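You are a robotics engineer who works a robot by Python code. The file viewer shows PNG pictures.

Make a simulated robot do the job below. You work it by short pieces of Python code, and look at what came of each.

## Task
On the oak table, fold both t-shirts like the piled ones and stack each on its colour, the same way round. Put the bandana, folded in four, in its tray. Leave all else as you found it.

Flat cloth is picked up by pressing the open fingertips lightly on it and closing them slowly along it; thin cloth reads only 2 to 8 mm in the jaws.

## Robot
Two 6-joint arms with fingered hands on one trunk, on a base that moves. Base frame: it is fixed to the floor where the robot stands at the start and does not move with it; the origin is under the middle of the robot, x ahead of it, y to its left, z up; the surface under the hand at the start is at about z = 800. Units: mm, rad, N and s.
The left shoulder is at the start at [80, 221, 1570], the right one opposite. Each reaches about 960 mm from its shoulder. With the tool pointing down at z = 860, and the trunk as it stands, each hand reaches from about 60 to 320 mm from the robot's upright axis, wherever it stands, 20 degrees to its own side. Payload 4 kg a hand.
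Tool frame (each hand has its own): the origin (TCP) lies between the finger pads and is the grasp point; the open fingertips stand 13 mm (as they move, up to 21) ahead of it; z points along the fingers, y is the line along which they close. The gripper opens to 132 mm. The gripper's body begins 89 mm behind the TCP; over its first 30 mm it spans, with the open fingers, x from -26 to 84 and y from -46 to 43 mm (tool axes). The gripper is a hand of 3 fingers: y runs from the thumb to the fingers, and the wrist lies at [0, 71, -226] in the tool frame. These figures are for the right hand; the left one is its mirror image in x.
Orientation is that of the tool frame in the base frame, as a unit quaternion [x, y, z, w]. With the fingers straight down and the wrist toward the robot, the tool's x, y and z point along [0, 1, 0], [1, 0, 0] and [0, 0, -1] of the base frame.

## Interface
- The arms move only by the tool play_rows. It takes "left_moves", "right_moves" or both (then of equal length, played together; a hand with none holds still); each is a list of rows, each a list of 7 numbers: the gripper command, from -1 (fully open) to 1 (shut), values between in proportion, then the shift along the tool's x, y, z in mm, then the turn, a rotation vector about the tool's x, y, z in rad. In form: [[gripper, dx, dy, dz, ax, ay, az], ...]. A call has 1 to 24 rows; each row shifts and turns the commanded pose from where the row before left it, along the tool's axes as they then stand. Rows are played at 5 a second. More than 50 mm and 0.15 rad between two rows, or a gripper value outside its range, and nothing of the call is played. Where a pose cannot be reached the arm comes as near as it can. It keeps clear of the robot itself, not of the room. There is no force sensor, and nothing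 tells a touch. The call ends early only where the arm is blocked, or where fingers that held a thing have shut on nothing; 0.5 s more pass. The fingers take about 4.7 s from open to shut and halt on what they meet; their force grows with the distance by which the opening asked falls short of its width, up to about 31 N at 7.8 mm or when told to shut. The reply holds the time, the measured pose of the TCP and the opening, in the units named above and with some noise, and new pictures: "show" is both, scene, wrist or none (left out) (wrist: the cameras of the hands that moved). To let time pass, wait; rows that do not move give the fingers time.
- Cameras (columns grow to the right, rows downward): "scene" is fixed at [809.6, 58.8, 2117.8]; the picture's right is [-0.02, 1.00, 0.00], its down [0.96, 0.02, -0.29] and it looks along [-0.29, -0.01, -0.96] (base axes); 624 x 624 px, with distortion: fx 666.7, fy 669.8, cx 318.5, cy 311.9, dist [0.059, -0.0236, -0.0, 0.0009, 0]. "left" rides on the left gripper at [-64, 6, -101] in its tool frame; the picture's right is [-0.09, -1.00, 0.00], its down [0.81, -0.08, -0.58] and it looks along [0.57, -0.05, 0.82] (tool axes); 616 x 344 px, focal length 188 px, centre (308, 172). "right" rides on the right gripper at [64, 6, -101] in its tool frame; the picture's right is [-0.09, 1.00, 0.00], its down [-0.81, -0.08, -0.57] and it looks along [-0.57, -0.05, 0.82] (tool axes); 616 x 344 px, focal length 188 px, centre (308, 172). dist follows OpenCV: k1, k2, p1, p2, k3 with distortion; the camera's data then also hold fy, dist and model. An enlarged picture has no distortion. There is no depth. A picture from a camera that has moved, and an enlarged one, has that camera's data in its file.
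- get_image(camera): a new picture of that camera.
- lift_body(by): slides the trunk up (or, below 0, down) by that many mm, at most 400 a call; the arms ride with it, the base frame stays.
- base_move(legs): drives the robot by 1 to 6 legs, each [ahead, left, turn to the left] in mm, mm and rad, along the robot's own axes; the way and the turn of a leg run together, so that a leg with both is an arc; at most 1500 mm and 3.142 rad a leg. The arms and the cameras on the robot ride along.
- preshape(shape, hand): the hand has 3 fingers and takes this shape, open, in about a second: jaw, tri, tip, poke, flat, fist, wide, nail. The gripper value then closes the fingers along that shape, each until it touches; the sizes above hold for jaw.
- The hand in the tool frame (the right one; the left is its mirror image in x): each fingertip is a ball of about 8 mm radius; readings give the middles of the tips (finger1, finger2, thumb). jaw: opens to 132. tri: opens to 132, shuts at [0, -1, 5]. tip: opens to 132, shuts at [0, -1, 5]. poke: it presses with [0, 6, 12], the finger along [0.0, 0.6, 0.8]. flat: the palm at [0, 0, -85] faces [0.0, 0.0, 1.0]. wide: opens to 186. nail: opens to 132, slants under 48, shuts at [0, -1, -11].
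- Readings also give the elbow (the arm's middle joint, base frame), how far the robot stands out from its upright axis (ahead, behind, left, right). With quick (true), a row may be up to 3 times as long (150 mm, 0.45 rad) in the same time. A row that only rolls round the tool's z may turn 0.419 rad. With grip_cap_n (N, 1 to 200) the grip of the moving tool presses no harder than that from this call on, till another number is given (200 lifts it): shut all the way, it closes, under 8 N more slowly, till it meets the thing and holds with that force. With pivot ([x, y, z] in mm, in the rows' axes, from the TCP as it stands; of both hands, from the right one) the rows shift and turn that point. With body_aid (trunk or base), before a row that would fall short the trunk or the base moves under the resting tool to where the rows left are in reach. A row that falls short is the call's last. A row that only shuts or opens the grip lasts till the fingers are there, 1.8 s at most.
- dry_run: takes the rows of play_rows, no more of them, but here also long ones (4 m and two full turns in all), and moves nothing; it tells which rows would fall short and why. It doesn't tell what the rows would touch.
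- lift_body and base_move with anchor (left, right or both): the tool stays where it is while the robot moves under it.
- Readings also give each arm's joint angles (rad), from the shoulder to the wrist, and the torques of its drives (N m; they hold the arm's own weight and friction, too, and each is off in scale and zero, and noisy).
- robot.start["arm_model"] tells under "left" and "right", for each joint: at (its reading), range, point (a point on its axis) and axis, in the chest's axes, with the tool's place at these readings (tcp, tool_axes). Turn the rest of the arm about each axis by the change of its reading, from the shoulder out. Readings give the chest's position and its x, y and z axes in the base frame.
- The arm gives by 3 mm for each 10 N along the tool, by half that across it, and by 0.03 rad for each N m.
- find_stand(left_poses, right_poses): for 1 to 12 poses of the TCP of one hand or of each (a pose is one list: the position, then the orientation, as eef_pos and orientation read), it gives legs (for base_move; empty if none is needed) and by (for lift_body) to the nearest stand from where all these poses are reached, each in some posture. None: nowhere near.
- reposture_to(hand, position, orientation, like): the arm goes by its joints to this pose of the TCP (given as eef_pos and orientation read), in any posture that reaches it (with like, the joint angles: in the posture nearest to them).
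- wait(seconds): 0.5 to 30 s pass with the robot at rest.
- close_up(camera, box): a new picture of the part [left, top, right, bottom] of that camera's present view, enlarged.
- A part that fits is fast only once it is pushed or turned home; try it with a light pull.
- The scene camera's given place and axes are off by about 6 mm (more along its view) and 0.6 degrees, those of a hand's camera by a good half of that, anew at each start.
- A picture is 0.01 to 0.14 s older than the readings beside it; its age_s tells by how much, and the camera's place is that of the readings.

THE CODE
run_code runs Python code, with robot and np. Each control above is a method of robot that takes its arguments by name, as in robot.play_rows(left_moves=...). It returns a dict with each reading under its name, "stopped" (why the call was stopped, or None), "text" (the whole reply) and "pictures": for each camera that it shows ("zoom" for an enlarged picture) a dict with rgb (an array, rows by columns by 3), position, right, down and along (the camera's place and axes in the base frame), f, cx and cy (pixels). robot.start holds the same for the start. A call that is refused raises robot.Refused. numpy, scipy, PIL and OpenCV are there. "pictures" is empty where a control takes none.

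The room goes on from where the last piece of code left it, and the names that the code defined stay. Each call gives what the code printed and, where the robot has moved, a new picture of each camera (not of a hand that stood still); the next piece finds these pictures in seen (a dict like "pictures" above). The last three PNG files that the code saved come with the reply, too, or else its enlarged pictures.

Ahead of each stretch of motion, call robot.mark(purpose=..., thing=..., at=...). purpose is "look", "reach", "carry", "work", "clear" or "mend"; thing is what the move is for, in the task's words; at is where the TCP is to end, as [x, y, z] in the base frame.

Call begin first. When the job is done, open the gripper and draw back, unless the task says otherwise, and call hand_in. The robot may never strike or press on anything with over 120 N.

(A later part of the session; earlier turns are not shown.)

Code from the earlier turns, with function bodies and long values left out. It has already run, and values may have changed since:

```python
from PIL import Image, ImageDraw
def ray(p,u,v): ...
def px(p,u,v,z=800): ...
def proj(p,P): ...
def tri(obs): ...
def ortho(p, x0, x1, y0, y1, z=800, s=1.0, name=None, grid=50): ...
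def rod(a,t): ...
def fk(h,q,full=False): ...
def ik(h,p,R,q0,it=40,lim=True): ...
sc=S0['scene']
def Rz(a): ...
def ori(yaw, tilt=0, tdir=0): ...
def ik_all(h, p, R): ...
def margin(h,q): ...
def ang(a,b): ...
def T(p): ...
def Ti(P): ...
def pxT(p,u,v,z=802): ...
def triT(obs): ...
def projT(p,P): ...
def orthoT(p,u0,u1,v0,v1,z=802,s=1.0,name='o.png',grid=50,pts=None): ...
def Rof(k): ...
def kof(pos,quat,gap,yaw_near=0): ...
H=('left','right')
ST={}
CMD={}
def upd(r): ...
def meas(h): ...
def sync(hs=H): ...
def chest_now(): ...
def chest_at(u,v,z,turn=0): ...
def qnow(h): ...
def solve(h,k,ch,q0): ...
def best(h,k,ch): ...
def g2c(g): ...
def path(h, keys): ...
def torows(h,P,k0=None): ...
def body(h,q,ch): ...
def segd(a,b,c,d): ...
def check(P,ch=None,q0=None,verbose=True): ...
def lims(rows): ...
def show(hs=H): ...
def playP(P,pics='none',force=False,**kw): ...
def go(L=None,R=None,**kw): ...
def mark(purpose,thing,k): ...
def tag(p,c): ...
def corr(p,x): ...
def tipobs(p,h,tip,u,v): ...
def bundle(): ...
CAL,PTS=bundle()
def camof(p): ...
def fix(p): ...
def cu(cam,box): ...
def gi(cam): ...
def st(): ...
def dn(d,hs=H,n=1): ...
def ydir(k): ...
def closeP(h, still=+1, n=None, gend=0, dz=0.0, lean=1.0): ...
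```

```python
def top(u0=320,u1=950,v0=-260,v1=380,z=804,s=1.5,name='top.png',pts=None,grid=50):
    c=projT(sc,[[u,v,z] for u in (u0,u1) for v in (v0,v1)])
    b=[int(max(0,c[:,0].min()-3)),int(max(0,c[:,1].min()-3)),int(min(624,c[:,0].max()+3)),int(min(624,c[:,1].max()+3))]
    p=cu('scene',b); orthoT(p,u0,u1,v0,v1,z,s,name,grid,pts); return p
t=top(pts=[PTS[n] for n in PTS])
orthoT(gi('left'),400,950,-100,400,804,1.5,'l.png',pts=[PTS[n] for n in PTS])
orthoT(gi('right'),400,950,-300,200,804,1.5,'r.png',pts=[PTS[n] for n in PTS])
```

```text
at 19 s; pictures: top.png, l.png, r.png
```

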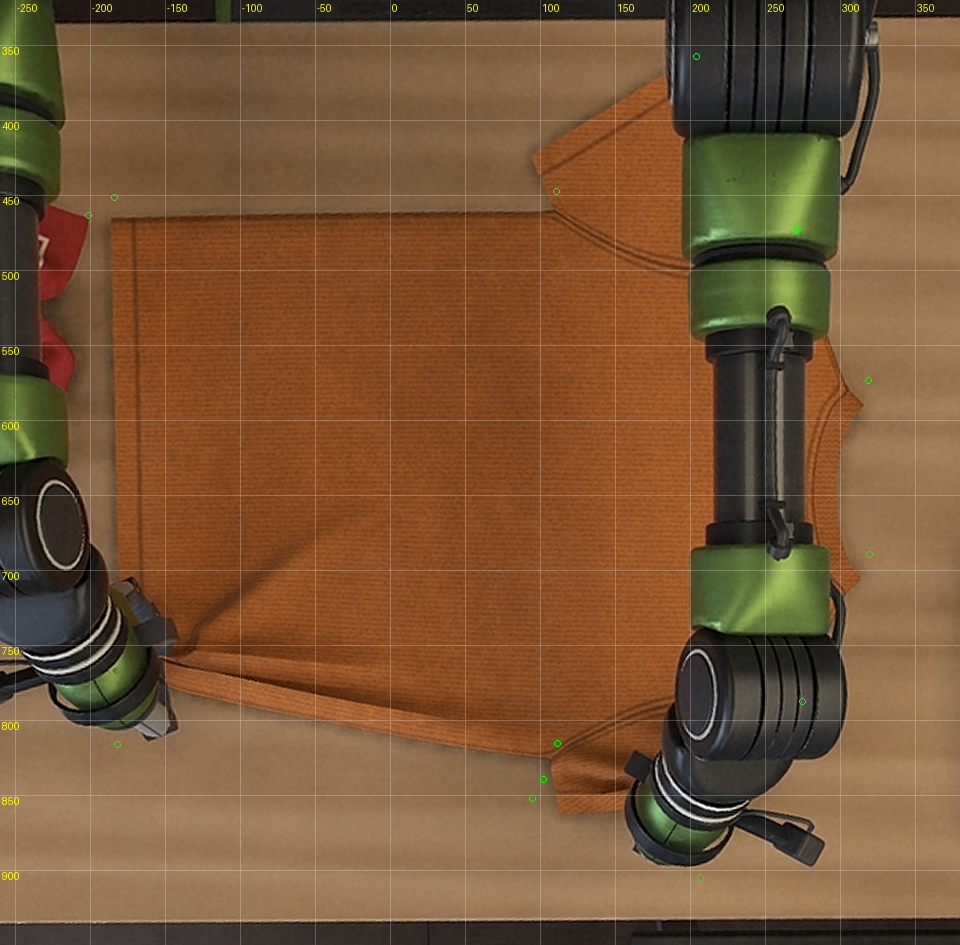

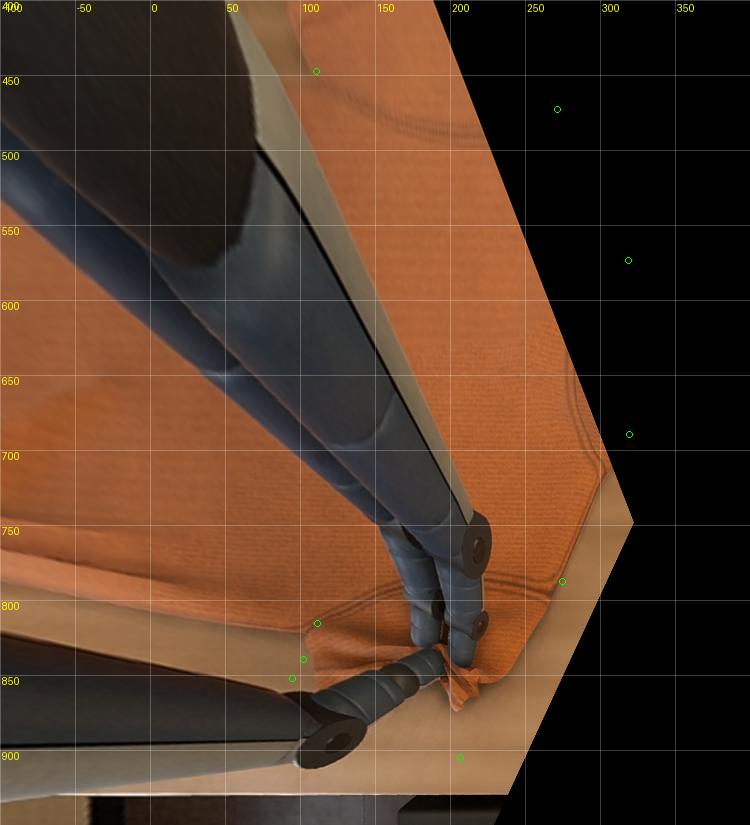

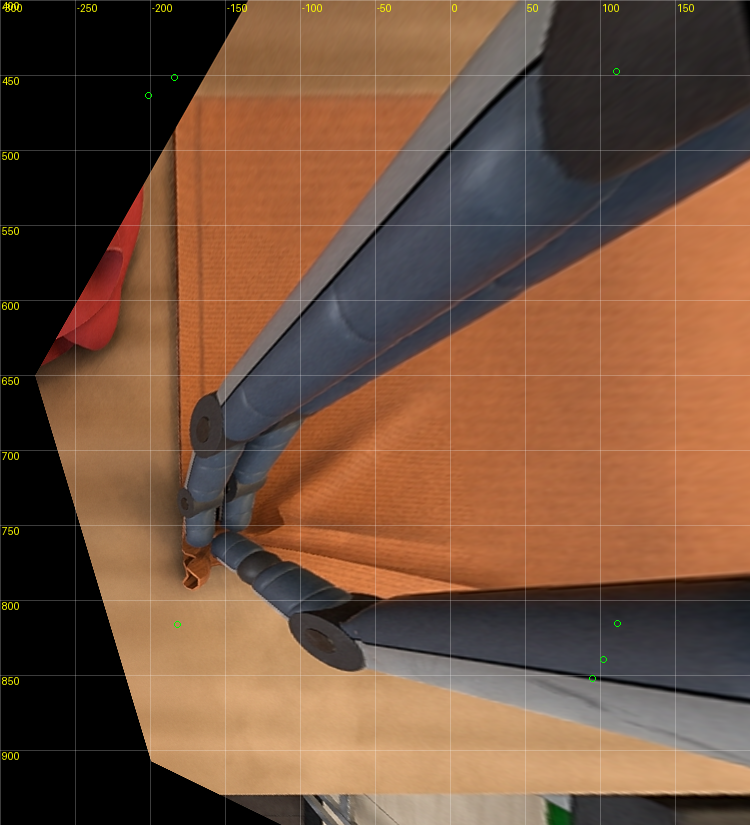

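```python
mark('mend','orange t-shirt',[815,-145,835])
k=CMD['right'].copy(); y=ydir(k)
k1=k.copy(); k1[:3]-=y*24; k1[2]=816.5; k1[6]=42
k2=k1.copy(); k2[2]=836; k2[0]+=8; k2[3]=-150
k3=np.array([812,-146,838,-92,0,0,42])
go(R=[(8,k1),(11,k2),(21,k3)])
d2=cu('right',[130,40,490,240]); t=top()
```

```text
check {'right': 'err 0.0 marg 0.23 dq 0.13'} armgap (251, 20, 3, 3) lowest 893 vmax 292 {'right': [0.0, 0.62, 0.92, 0.7, -1.53, 1.57]}
right meas [ 811.6 -145.5  837.5  -92.2    0.2    0.4   43.2] cmd [ 812. -146.  838.  -92.    0.   -0.   42.]
at 24 s; pictures: scene, right, top.png
```

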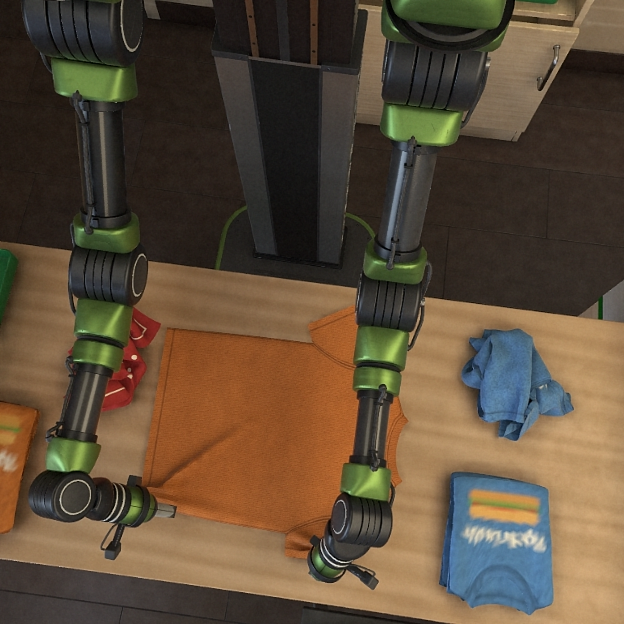

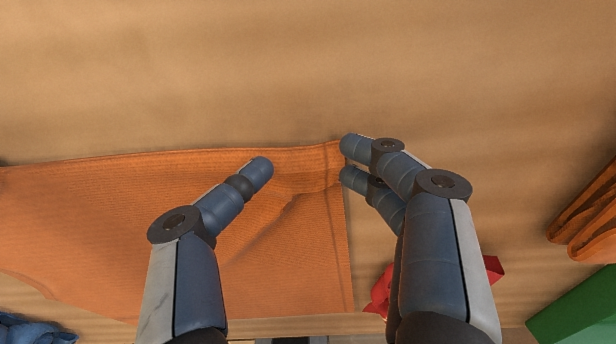

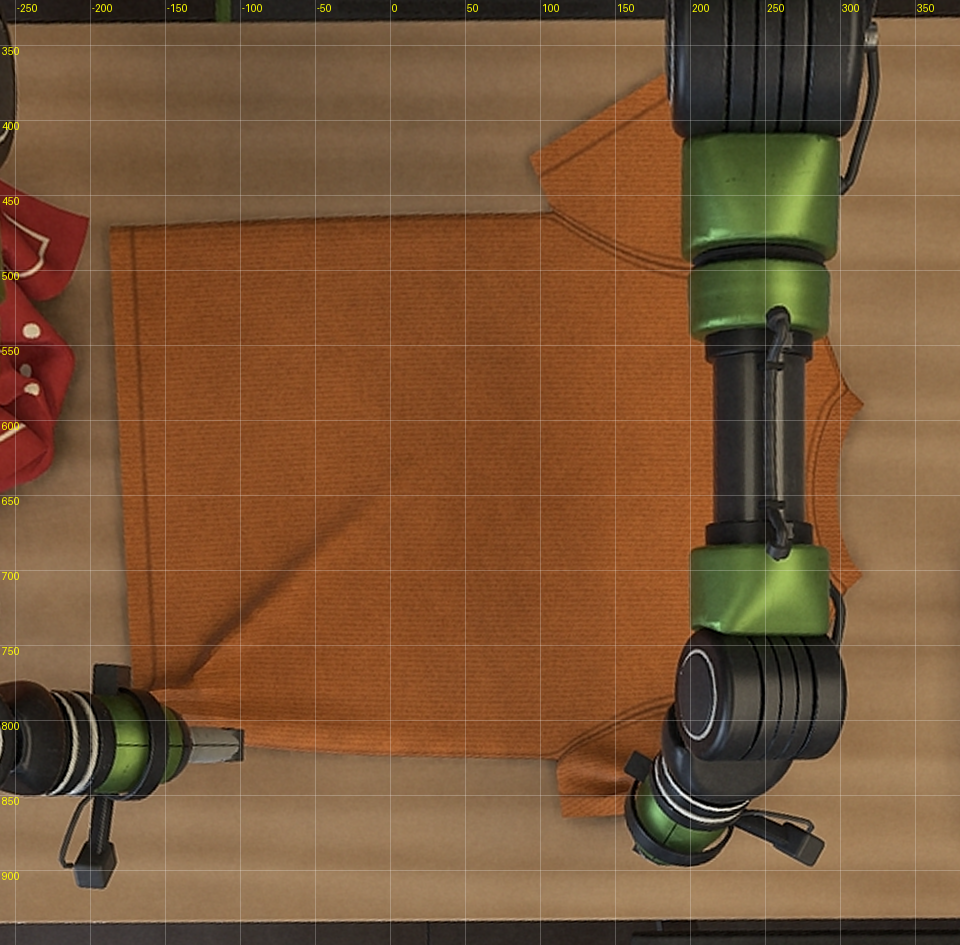

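```python
d2=cu('right',[230,110,400,240]); Image.fromarray(d2['rgb']).save('z.png')
g=gi('right'); orthoT(g,700,900,-250,0,805,3,'r.png',20)
```

```text
at 28 s; pictures: z.png, r.png
```

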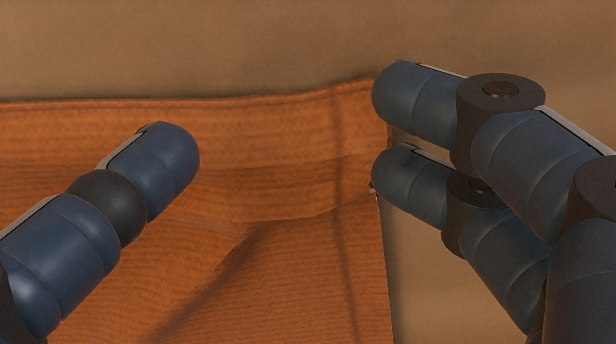

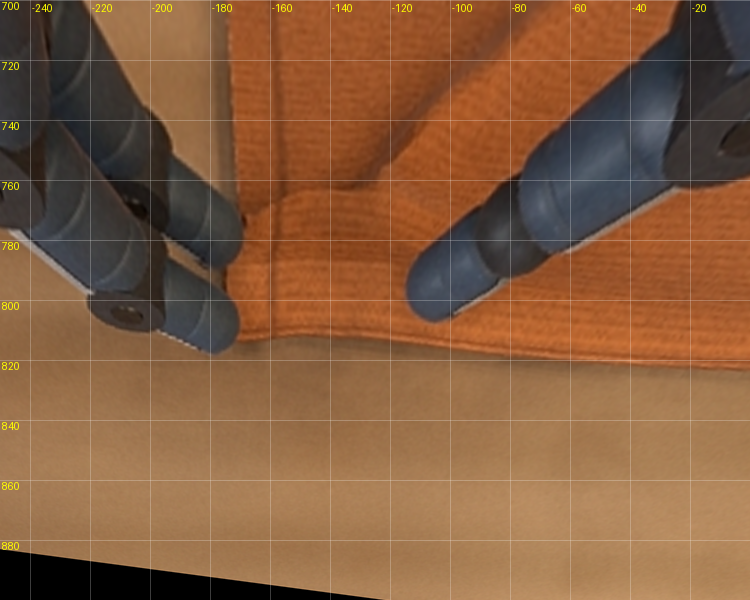

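```python
def closeP(h,shift=0.0,n=None,dz=0.7,lean=1.0,hold=2,step=4.8):
    # shift: TCP travel along tool y (horizontal) while closing
    k0=CMD[h].copy(); n=n or int(np.ceil(k0[6]/step)); P=[]
    for i in range(1,n+1):
        k=k0.copy(); k[6]=k0[6]*(1-i/n)
        k[:3]+=ydir(k0)*shift*i/n; k[2]+=dz*i/n
        k[4:6]+=lean*ydir(k0)[:2]*min(1,i/2); P.append(k)
    return np.array(P+[P[-1].copy()]*hold)
mark('reach','orange t-shirt',[806,-122,815])
go(R=[(3,[806,-141,822,-92,0,0,38]),(5,[806,-141,814,-92,0,0,38])]); st()
playP({'right':closeP('right',-18)}); st()
d2=cu('right',[200,90,420,230])
```

```text
check {'right': 'err 0.0 marg 0.48 dq 0.05'} armgap (245, 2, 3, 3) lowest 893 vmax 291 {'right': [-0.01, 0.61, 0.87, 0.7, -1.48, 1.54]}
right meas [ 806.2 -141.   816.   -92.2    0.2   -0.3   37.7] cmd [ 806. -141.  814.  -92.    0.    0.   38.]
  left dz -0.3 z 813.9 gap 9.9 [[-12.1, 7.8, 3.0], [11.2, 7.0, 2.3], [-0.2, -5.4, -0.5]] [-0.33, 16.37, -0.43, 6.33, 0.11, 0.14, 0.07]
  right dz 2.0 z 816.0 gap 37.7 [[12.3, 27.0, 5.4], [-11.7, 26.7, 5.4], [0.2, -27.7, 4.7]] [-2.93, 17.47, -2.27, 7.35, 0.25, -0.17, -0.05]
check {'right': 'err 0.0 marg 0.53 dq 0.05'} armgap (225, 7, 3, 3) lowest 893 vmax 292 {'right': [-0.05, 0.62, 0.86, 0.68, -1.46, 1.57]}
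right meas [ 806.9 -123.4  814.6  -92.1    0.3   -1.3    9.2] cmd [ 806.6 -123.   814.7  -92.    -0.    -1.     0. ]
  left dz -0.3 z 813.9 gap 9.9 [[-12.1, 7.8, 3.0], [11.2, 7.0, 2.3], [-0.2, -5.4, -0.5]] [-0.08, 15.97, -0.62, 6.19, 0.14, 0.27, 0.04]
  right dz -0.1 z 814.6 gap 9.2 [[12.5, 8.5, 3.4], [-12.0, 8.9, 2.7], [0.5, -3.2, -1.6]] [-4.05, 17.92, -2.24, 8.15, 0.57, -0.5, 0.05]
at 32 s; pictures: scene, right, 064_zoom.png
```

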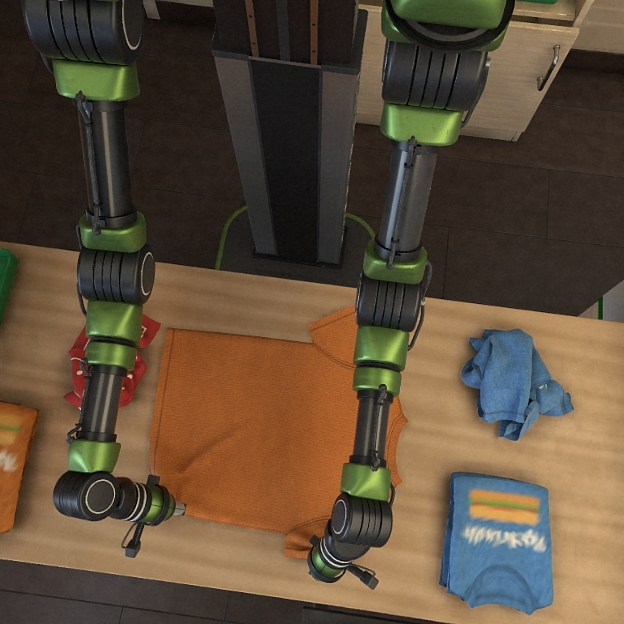

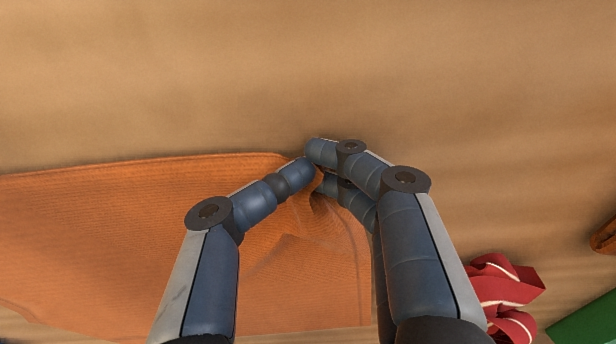

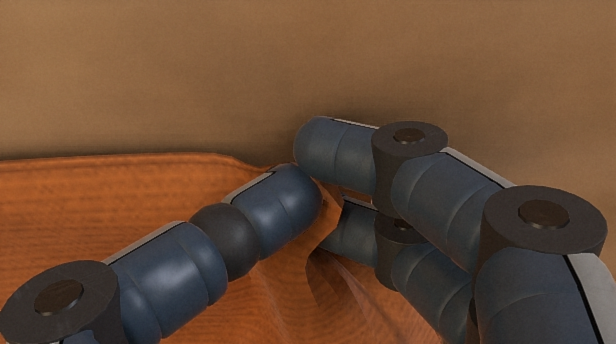

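```python
mark('work','orange t-shirt',[645,195,834])
go(L=[(3,[828,196,848,150,2,0,0]),(6,[792,196,882,152,8,0,0]),(9,[748,196,896,154,14,0,0])],
   R=[(3,[799,-123,840,-92,5,0,0]),(6,[778,-123,862,-92,14,0,0]),(9,[750,-123,870,-92,24,0,0])]); st()
```

```text
check {'left': 'err 0.0 marg 0.39 dq 0.12', 'right': 'err 0.0 marg 0.50 dq 0.11'} armgap (227, 0, 3, 3) lowest 902 vmax 293 {'left': [0.0, 0.1, 1.81, 0.33, -1.04, 2.62], 'right': [-0.05, 0.16, 1.66, 0.69, -1.39, 1.52]}
left meas [748.1 195.6 894.9 154.   13.8   0.2   9.5] cmd [748. 196. 896. 154.  14.   0.   0.]
right meas [ 750.2 -122.8  868.4  -92.2   23.9   -0.     8.5] cmd [ 750. -123.  870.  -92.   24.    0.    0.]
  left dz -1.1 z 894.9 gap 9.5 [[-12.1, 7.8, 3.0], [11.2, 7.0, 2.3], [-0.2, -5.4, -0.5]] [-0.12, 9.83, -0.52, 7.57, 0.1, 0.55, 0.08]
  right dz -1.6 z 868.4 gap 8.5 [[11.4, 7.1, 3.4], [-12.0, 8.9, 2.7], [-0.2, -3.0, -0.8]] [-2.94, 11.18, -1.9, 9.51, 0.56, -0.2, 0.03]
at 35 s; pictures: scene, right, left
```

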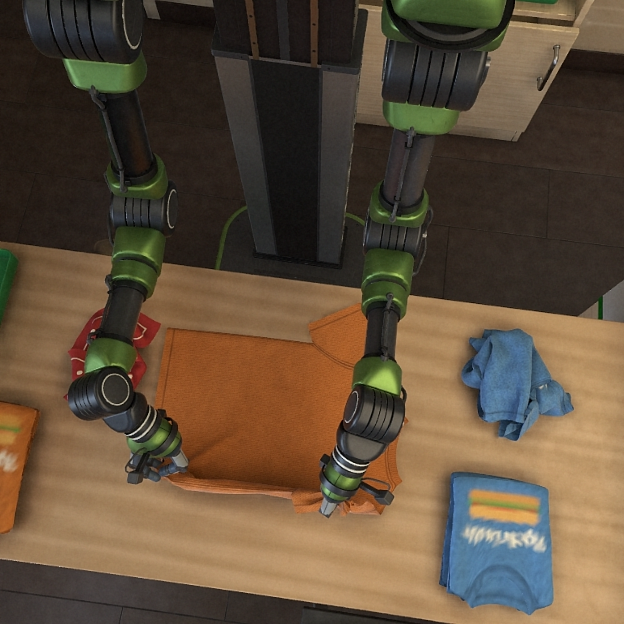

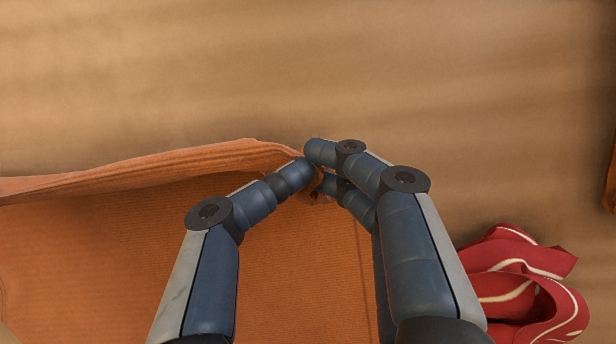

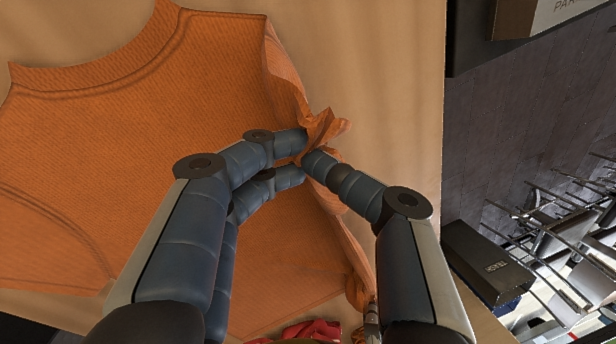

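```python
go(L=[(3,[700,196,882,156,20,0,0]),(6,[662,196,854,158,26,0,0]),(8,[646,196,836,158,28,0,0])],
   R=[(3,[720,-124,860,-92,33,0,0]),(6,[696,-125,843,-92,42,0,0]),(8,[686,-126,834,-92,45,0,0])]); st()
t=top()
```

```text
check {'left': 'err 0.0 marg 0.39 dq 0.09', 'right': 'err 0.0 marg 0.66 dq 0.07'} armgap (229, 0, 3, 3) lowest 876 vmax 288 {'left': [-0.02, -0.32, 1.94, 0.46, -0.52, 2.45], 'right': [-0.06, -0.2, 1.8, 0.84, -0.96, 1.09]}
left meas [646.  195.4 835.  158.2  27.7   0.1   8.8] cmd [646. 196. 836. 158.  28.   0.   0.]
right meas [ 685.9 -126.1  832.7  -92.1   45.2   -0.1    8.5] cmd [ 686. -126.  834.  -92.   45.    0.    0.]
  left dz -1.0 z 835.0 gap 8.8 [[-11.7, 6.9, 2.7], [11.2, 7.0, 2.3], [-0.1, -5.7, 0.8]] [-0.71, 3.1, -0.31, 7.33, -0.01, 0.82, 0.04]
  right dz -1.3 z 832.7 gap 8.5 [[11.4, 7.1, 3.4], [-12.0, 8.9, 2.7], [-0.2, -3.0, -0.8]] [-2.91, 5.0, -1.72, 9.65, 0.56, -0.04, -0.02]
at 40 s; pictures: scene, right, left, top.png
```

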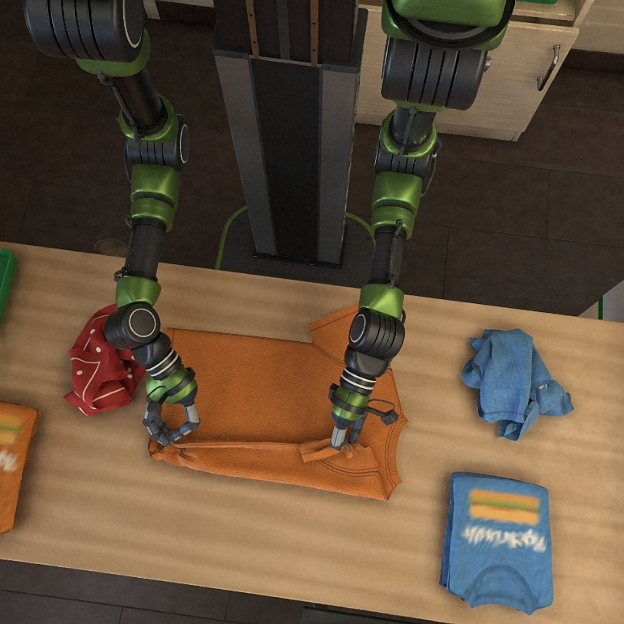

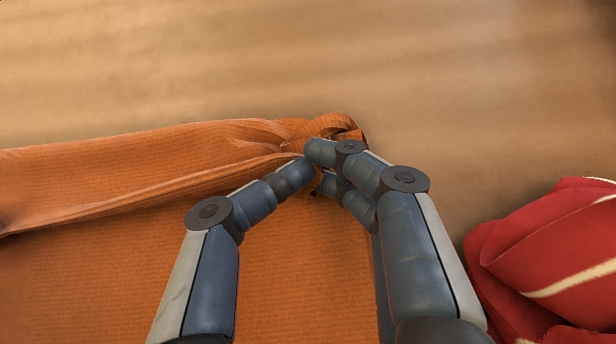

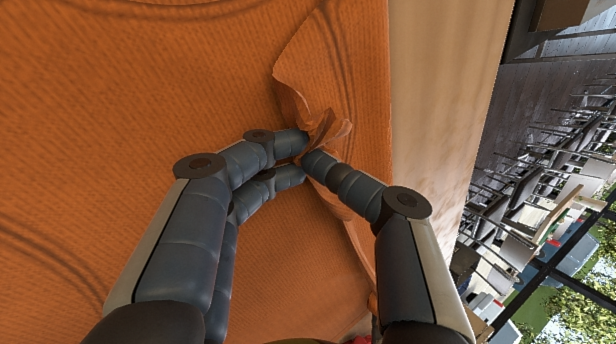

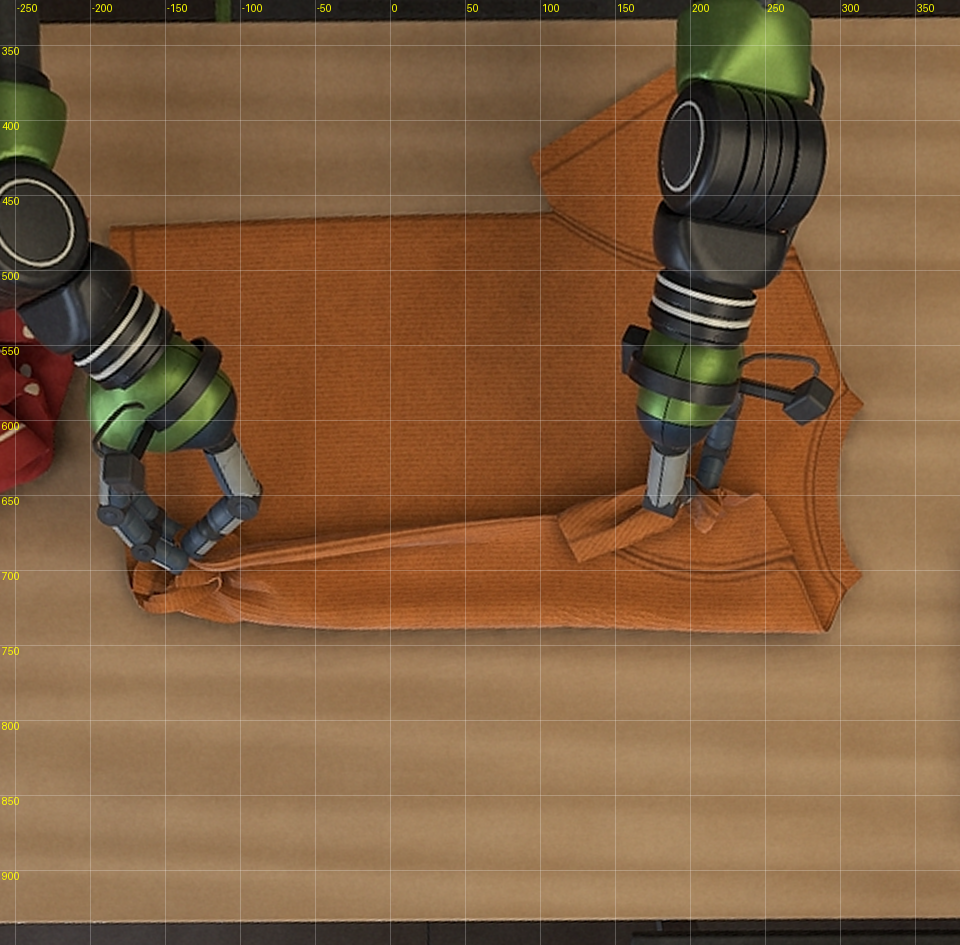

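```python
d1=cu('scene',[130,405,230,490]); d2=cu('right',[210,95,400,215]); d3=cu('scene',[285,410,405,510])
```

```text
at 40 s; pictures: 071_zoom.png, 072_zoom.png, 073_zoom.png
```

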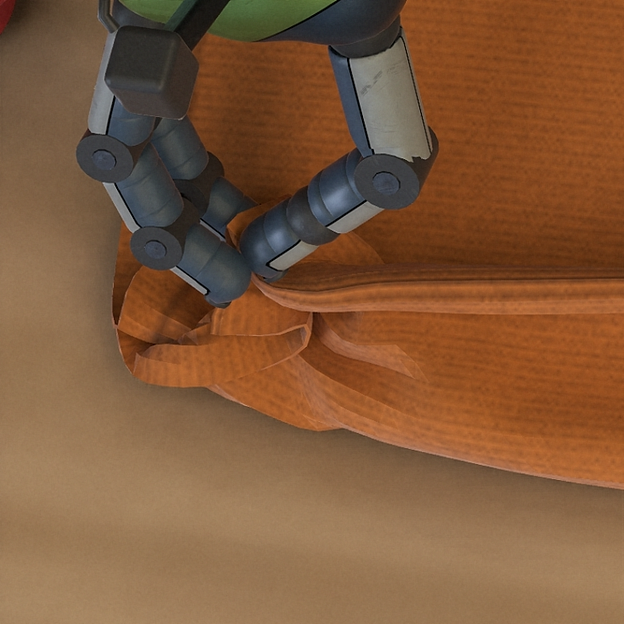

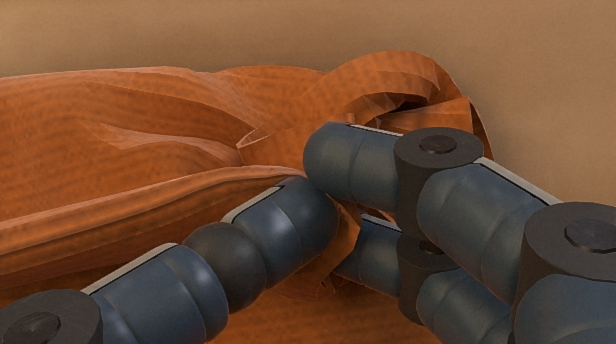

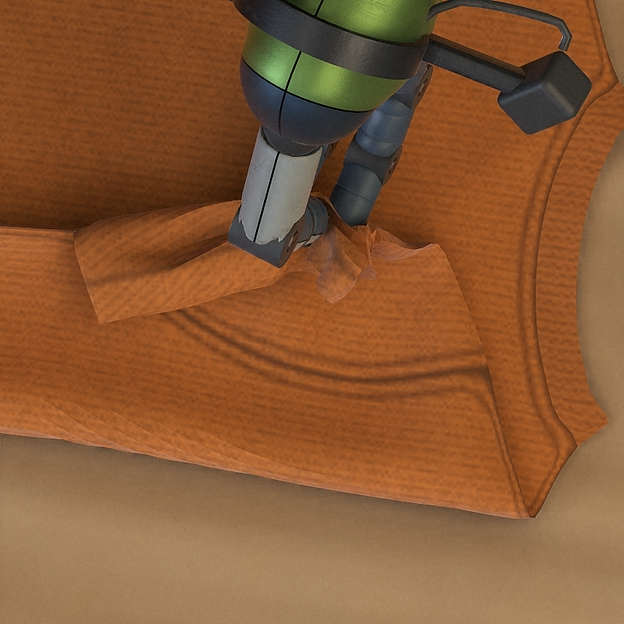

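```python
mark('clear','orange t-shirt',[560,190,905])
go(L=[(4,[644,196,836,158,28,0,0]),(11,[636,196,842,158,26,0,36]),(15,[612,196,880,158,18,0,38]),(19,[560,194,905,155,8,0,38])],
   R=[(4,[667,-132,832,-92,45,0,0]),(11,[664,-146,832,-92,45,0,34]),(15,[635,-148,868,-92,35,0,36]),(19,[580,-148,900,-95,22,0,36])])
t=top()
```

```text
check {'left': 'err 0.1 marg 0.28 dq 0.09', 'right': 'err 0.1 marg 0.37 dq 0.09'} armgap (232, 0, 3, 3) lowest 874 vmax 286 {'left': [-0.01, -0.33, 2.29, 0.28, -1.18, 2.7], 'right': [0.01, -0.26, 2.2, 0.71, -1.51, 1.61]}
left meas [560.1 193.  904.6 154.9   8.   -0.1  37.7] cmd [560. 194. 905. 155.   8.   0.  38.]
right meas [ 579.2 -147.9  898.7  -95.2   22.    -0.1   34.3] cmd [ 580. -148.  900.  -95.   22.    0.   36.]
at 44 s; pictures: scene, right, left, top.png
```

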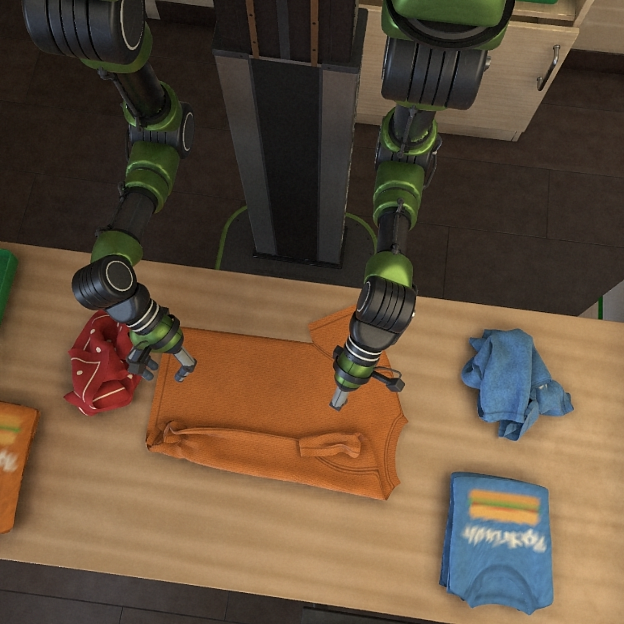

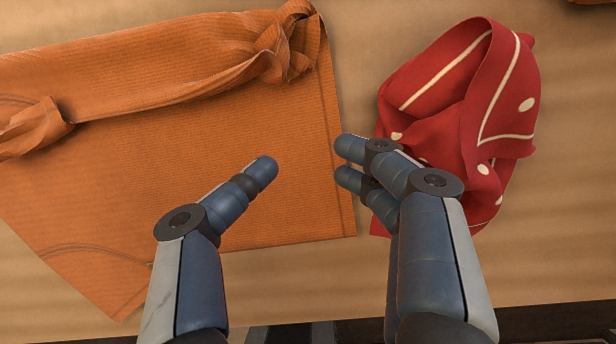

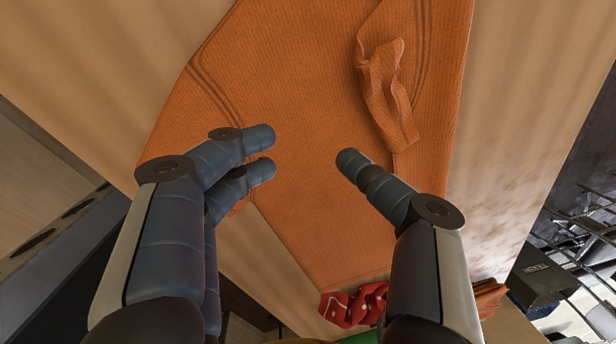

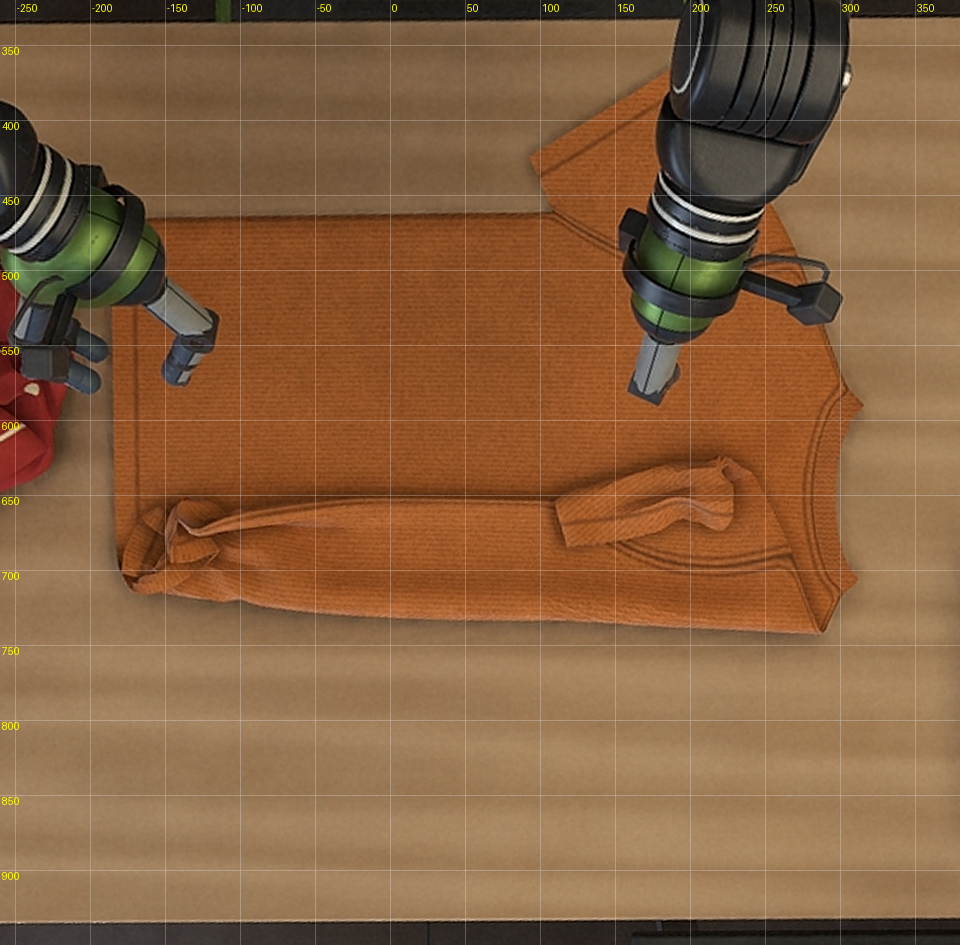

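```python
d1=cu('scene',[135,400,215,480]); d2=cu('right',[210,0,370,100]); d3=cu('left',[320,0,490,190])
```

```text
at 44 s; pictures: 077_zoom.png, 078_zoom.png, 079_zoom.png
```

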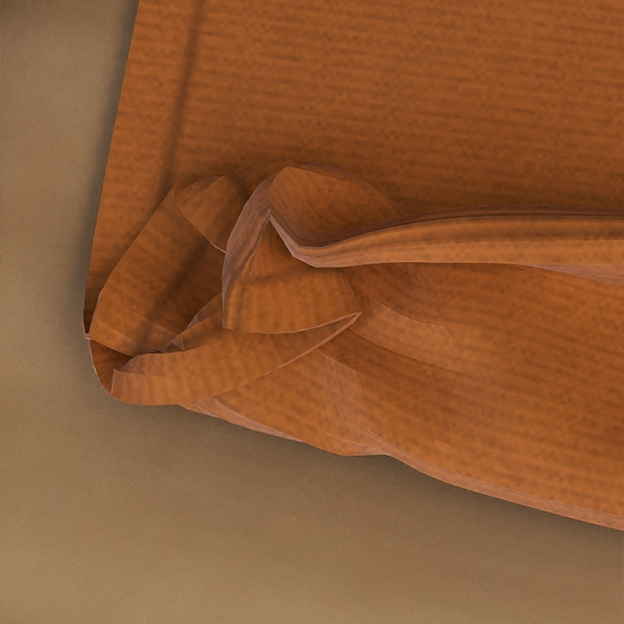

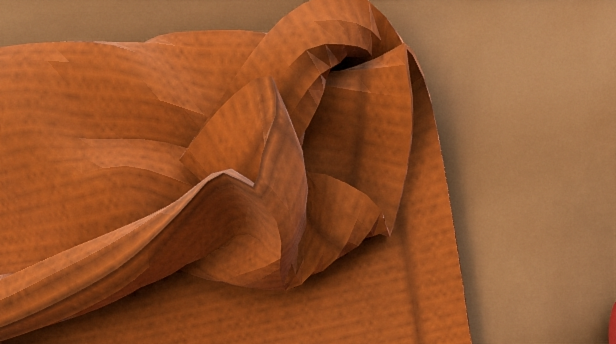

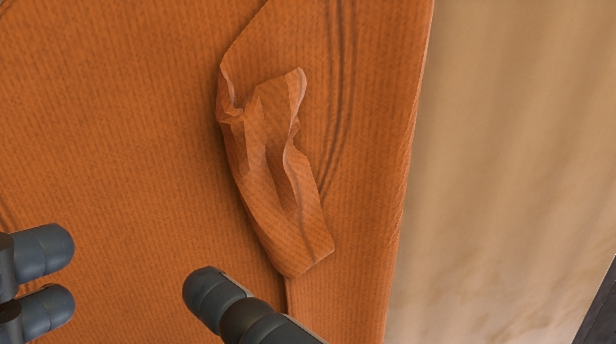

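```python
for nm,o in dict(corner=[(d1,223,325),(d2,272,78)],kink1=[(d1,270,215),(d2,255,185)],kink2=[(d1,315,262),(d2,225,172)],hemb=[(d1,360,313),(d2,180,158)],inner=[(d1,175,185),(d2,385,232)],foot=[(d1,87,337),(d2,405,45)],front=[(d1,290,165),(d2,288,290)]).items(): print(nm,triT(o))
```

```text
corner (array([ 696.1, -140.1,  829.1]), [3.3, 3.3])
kink1 (array([ 669.6, -132.2,  839. ]), [2.8, 2.8])
kink2 (array([ 678.4, -122.5,  826.6]), [0.1, 0.1])
hemb (array([ 687.7, -110.1,  819.3]), [3.6, 3.3])
inner (array([ 662.3, -163.1,  808.2]), [6.2, 5.5])
foot (array([ 702.7, -175.1,  816.1]), [3.4, 3.4])
front (array([ 652.4, -133.7,  814.1]), [13.9, 12.0])
at 44 s; pictures: none, as the robot has not moved
```

```python
mark('mend','orange t-shirt',[691,-138,833])
go(R=[(6,[670,-140,880,-92,6,0,26]),(9,[690,-138,852,-90,0,0,26]),(12,[691,-138,833,-90,0,0,26])])
d2=cu('right',[220,100,400,220]); Image.fromarray(d2['rgb']).save('z1.png')
```

```text
check {'right': 'err 0.1 marg 0.26 dq 0.11'} armgap (249, 0, 3, 3) lowest 912 vmax 286 {'right': [-0.01, 0.25, 1.48, 0.7, -1.69, 1.68]}
right meas [ 690.3 -137.6  832.   -90.2   -0.     0.2   26.9] cmd [ 691. -138.  833.  -90.    0.    0.   26.]
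at 47 s; pictures: scene, right, z1.png
```

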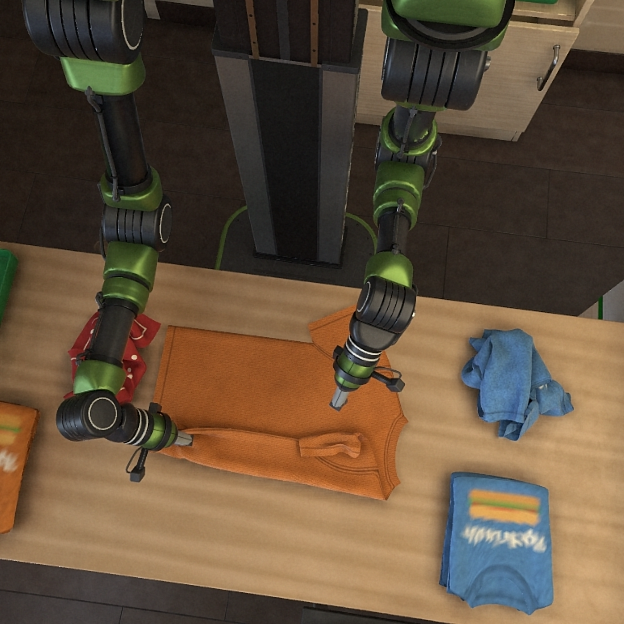

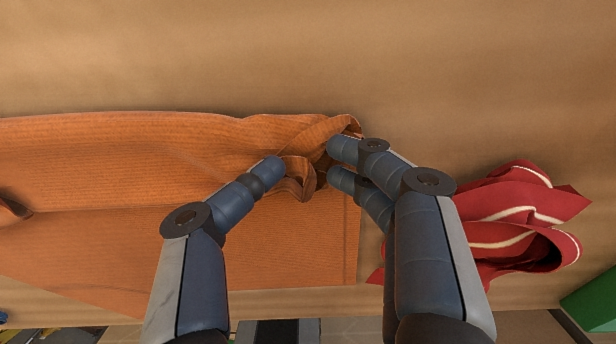

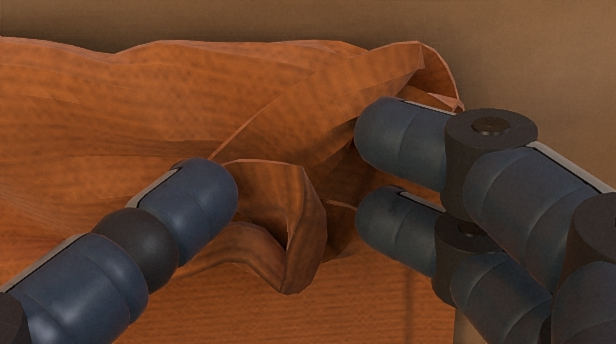

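```python
playP({'right':closeP('right',0,dz=-1,lean=0,hold=1,step=5.3)}); print(ST['right_finger_gap'])
mark('mend','orange t-shirt',[750,-155,895])
go(R=[(4,[703,-150,875,-92,0,0,0]),(8,[735,-158,903,-92,0,0,0])])
d2=cu('right',[180,70,440,240]); Image.fromarray(d2['rgb']).save('z1.png'); d1=cu('scene',[120,390,260,530]); Image.fromarray(d1['rgb']).save('z2.png')
```

```text
check {'right': 'err 0.0 marg 0.31 dq 0.02'} armgap (280, 0, 3, 3) lowest 911 vmax 286 {'right': [-0.01, 0.25, 1.48, 0.7, -1.69, 1.68]}
right meas [ 690.  -137.7  830.8  -90.2   -0.     0.2    7.1] cmd [ 691. -138.  832.  -90.    0.    0.    0.]
7.1
check {'right': 'err 0.0 marg 0.20 dq 0.03'} armgap (282, 0, 3, 3) lowest 923 vmax 286 {'right': [0.02, 0.39, 1.49, 0.72, -1.8, 1.78]}
right meas [ 733.8 -157.9  902.   -92.1    0.1   -0.1    6.5] cmd [ 735. -158.  903.  -92.    0.    0.    0.]
at 52 s; pictures: scene, right, z1.png, z2.png
```

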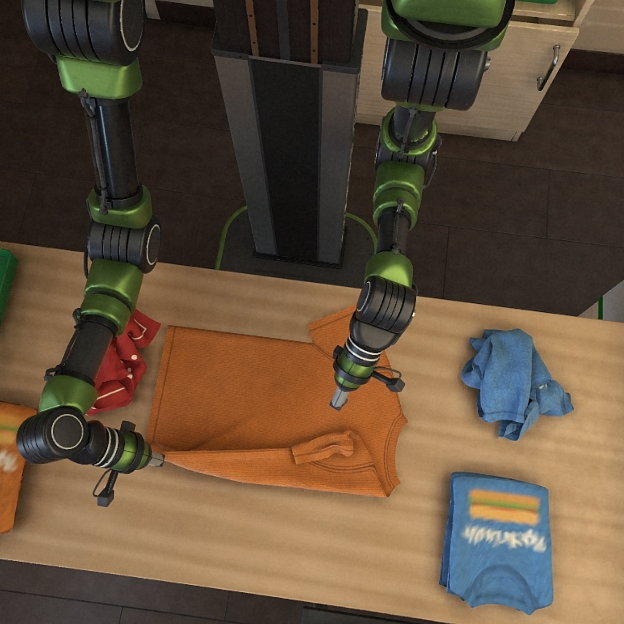

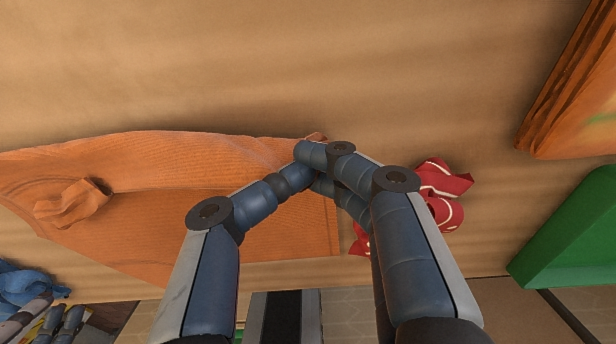

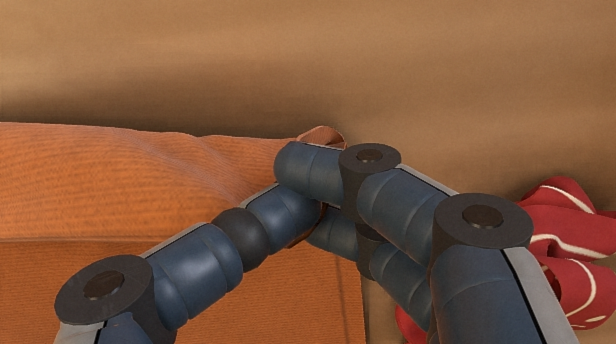

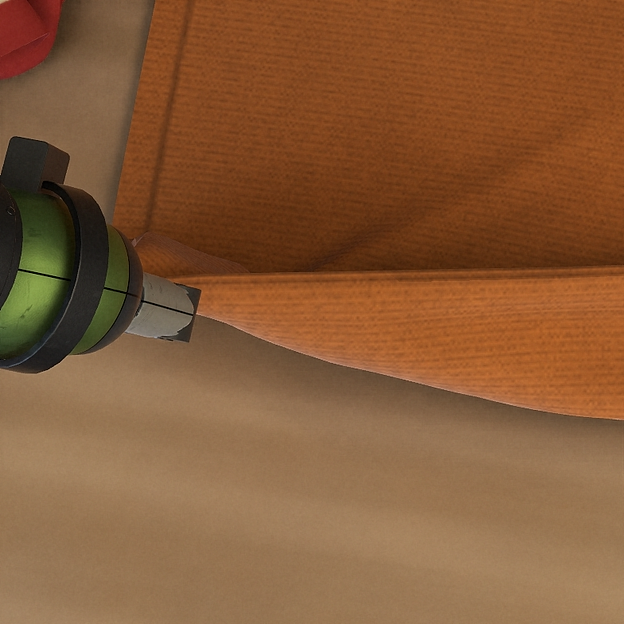

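```python
mark('work','orange t-shirt',[668,-170,823])
go(R=[(4,[757,-156,876,-92,0,0,0]),(8,[722,-162,868,-92,10,0,0]),(11,[688,-168,846,-92,20,0,0]),(14,[668,-171,824,-92,28,0,0])])
t=top(); d1=cu('scene',[120,390,260,530]); Image.fromarray(d1['rgb']).save('z2.png')
```

```text
check {'right': 'err 0.0 marg 0.23 dq 0.09'} armgap (290, 11, 3, 3) lowest 888 vmax 286 {'right': [0.08, -0.1, 1.8, 0.76, -1.33, 1.3]}
right meas [ 667.8 -171.3  822.8  -92.2   28.3   -0.2    6.1] cmd [ 668. -171.  824.  -92.   28.    0.    0.]
at 55 s; pictures: scene, right, top.png, z2.png
```

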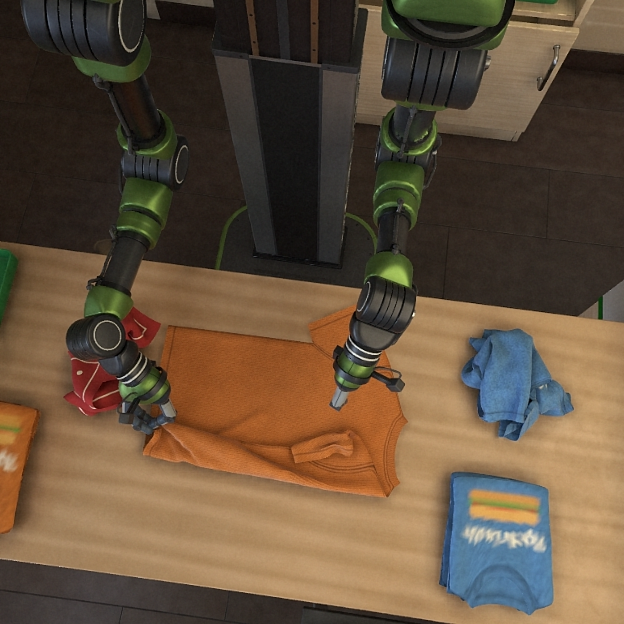

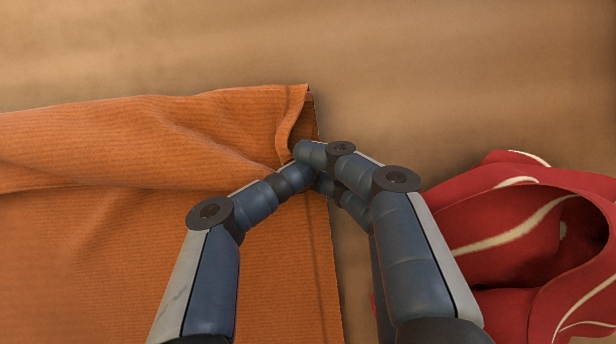

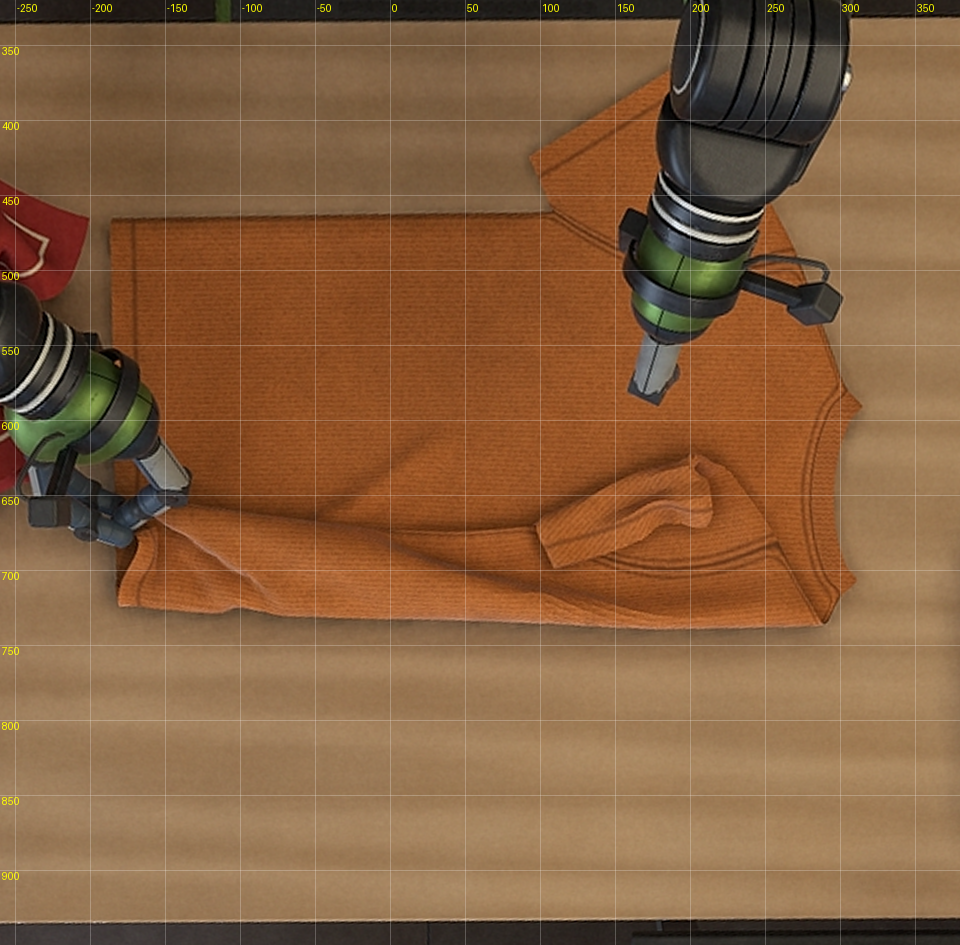

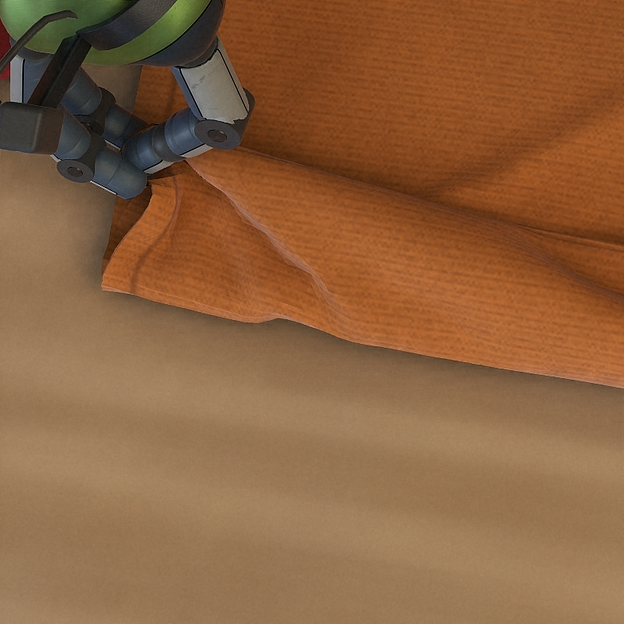

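```python
mark('reach','orange t-shirt',[478,-168,862])
go(R=[(5,[666,-173,825,-92,28,0,22]),(9,[640,-172,862,-98,20,0,22]),(16,[520,-168,880,-135,5,0,20]),(20,[478,-168,860,-152,0,0,18])],
   L=[(5,CMD['left']),(14,[450,190,895,148,0,0,22]),(20,[388,187,860,143,0,0,20])])
gl=gi('left'); gr=gi('right'); orthoT(gl,330,530,60,310,804,3,'l.png',20); orthoT(gr,400,600,-260,-10,804,3,'r.png',20); t=top()
```

```text
check {'left': 'err 0.1 marg 0.12 dq 0.04', 'right': 'err 0.1 marg 0.27 dq 0.12'} armgap (274, 18, 3, 3) lowest 888 vmax 292 {'left': [0.01, -0.77, 2.42, 0.45, -1.11, 2.4], 'right': [-0.06, -0.49, 2.29, 0.3, -1.17, 2.68]}
left meas [388.2 186.3 859.8 143.    0.    0.   18.4] cmd [388. 187. 860. 143.   0.   0.  20.]
right meas [ 477.6 -167.1  857.7 -152.1    0.1   -0.2   18.7] cmd [ 478. -168.  860. -152.    0.    0.   18.]
at 61 s; pictures: scene, right, left, l.png, r.png, top.png
```

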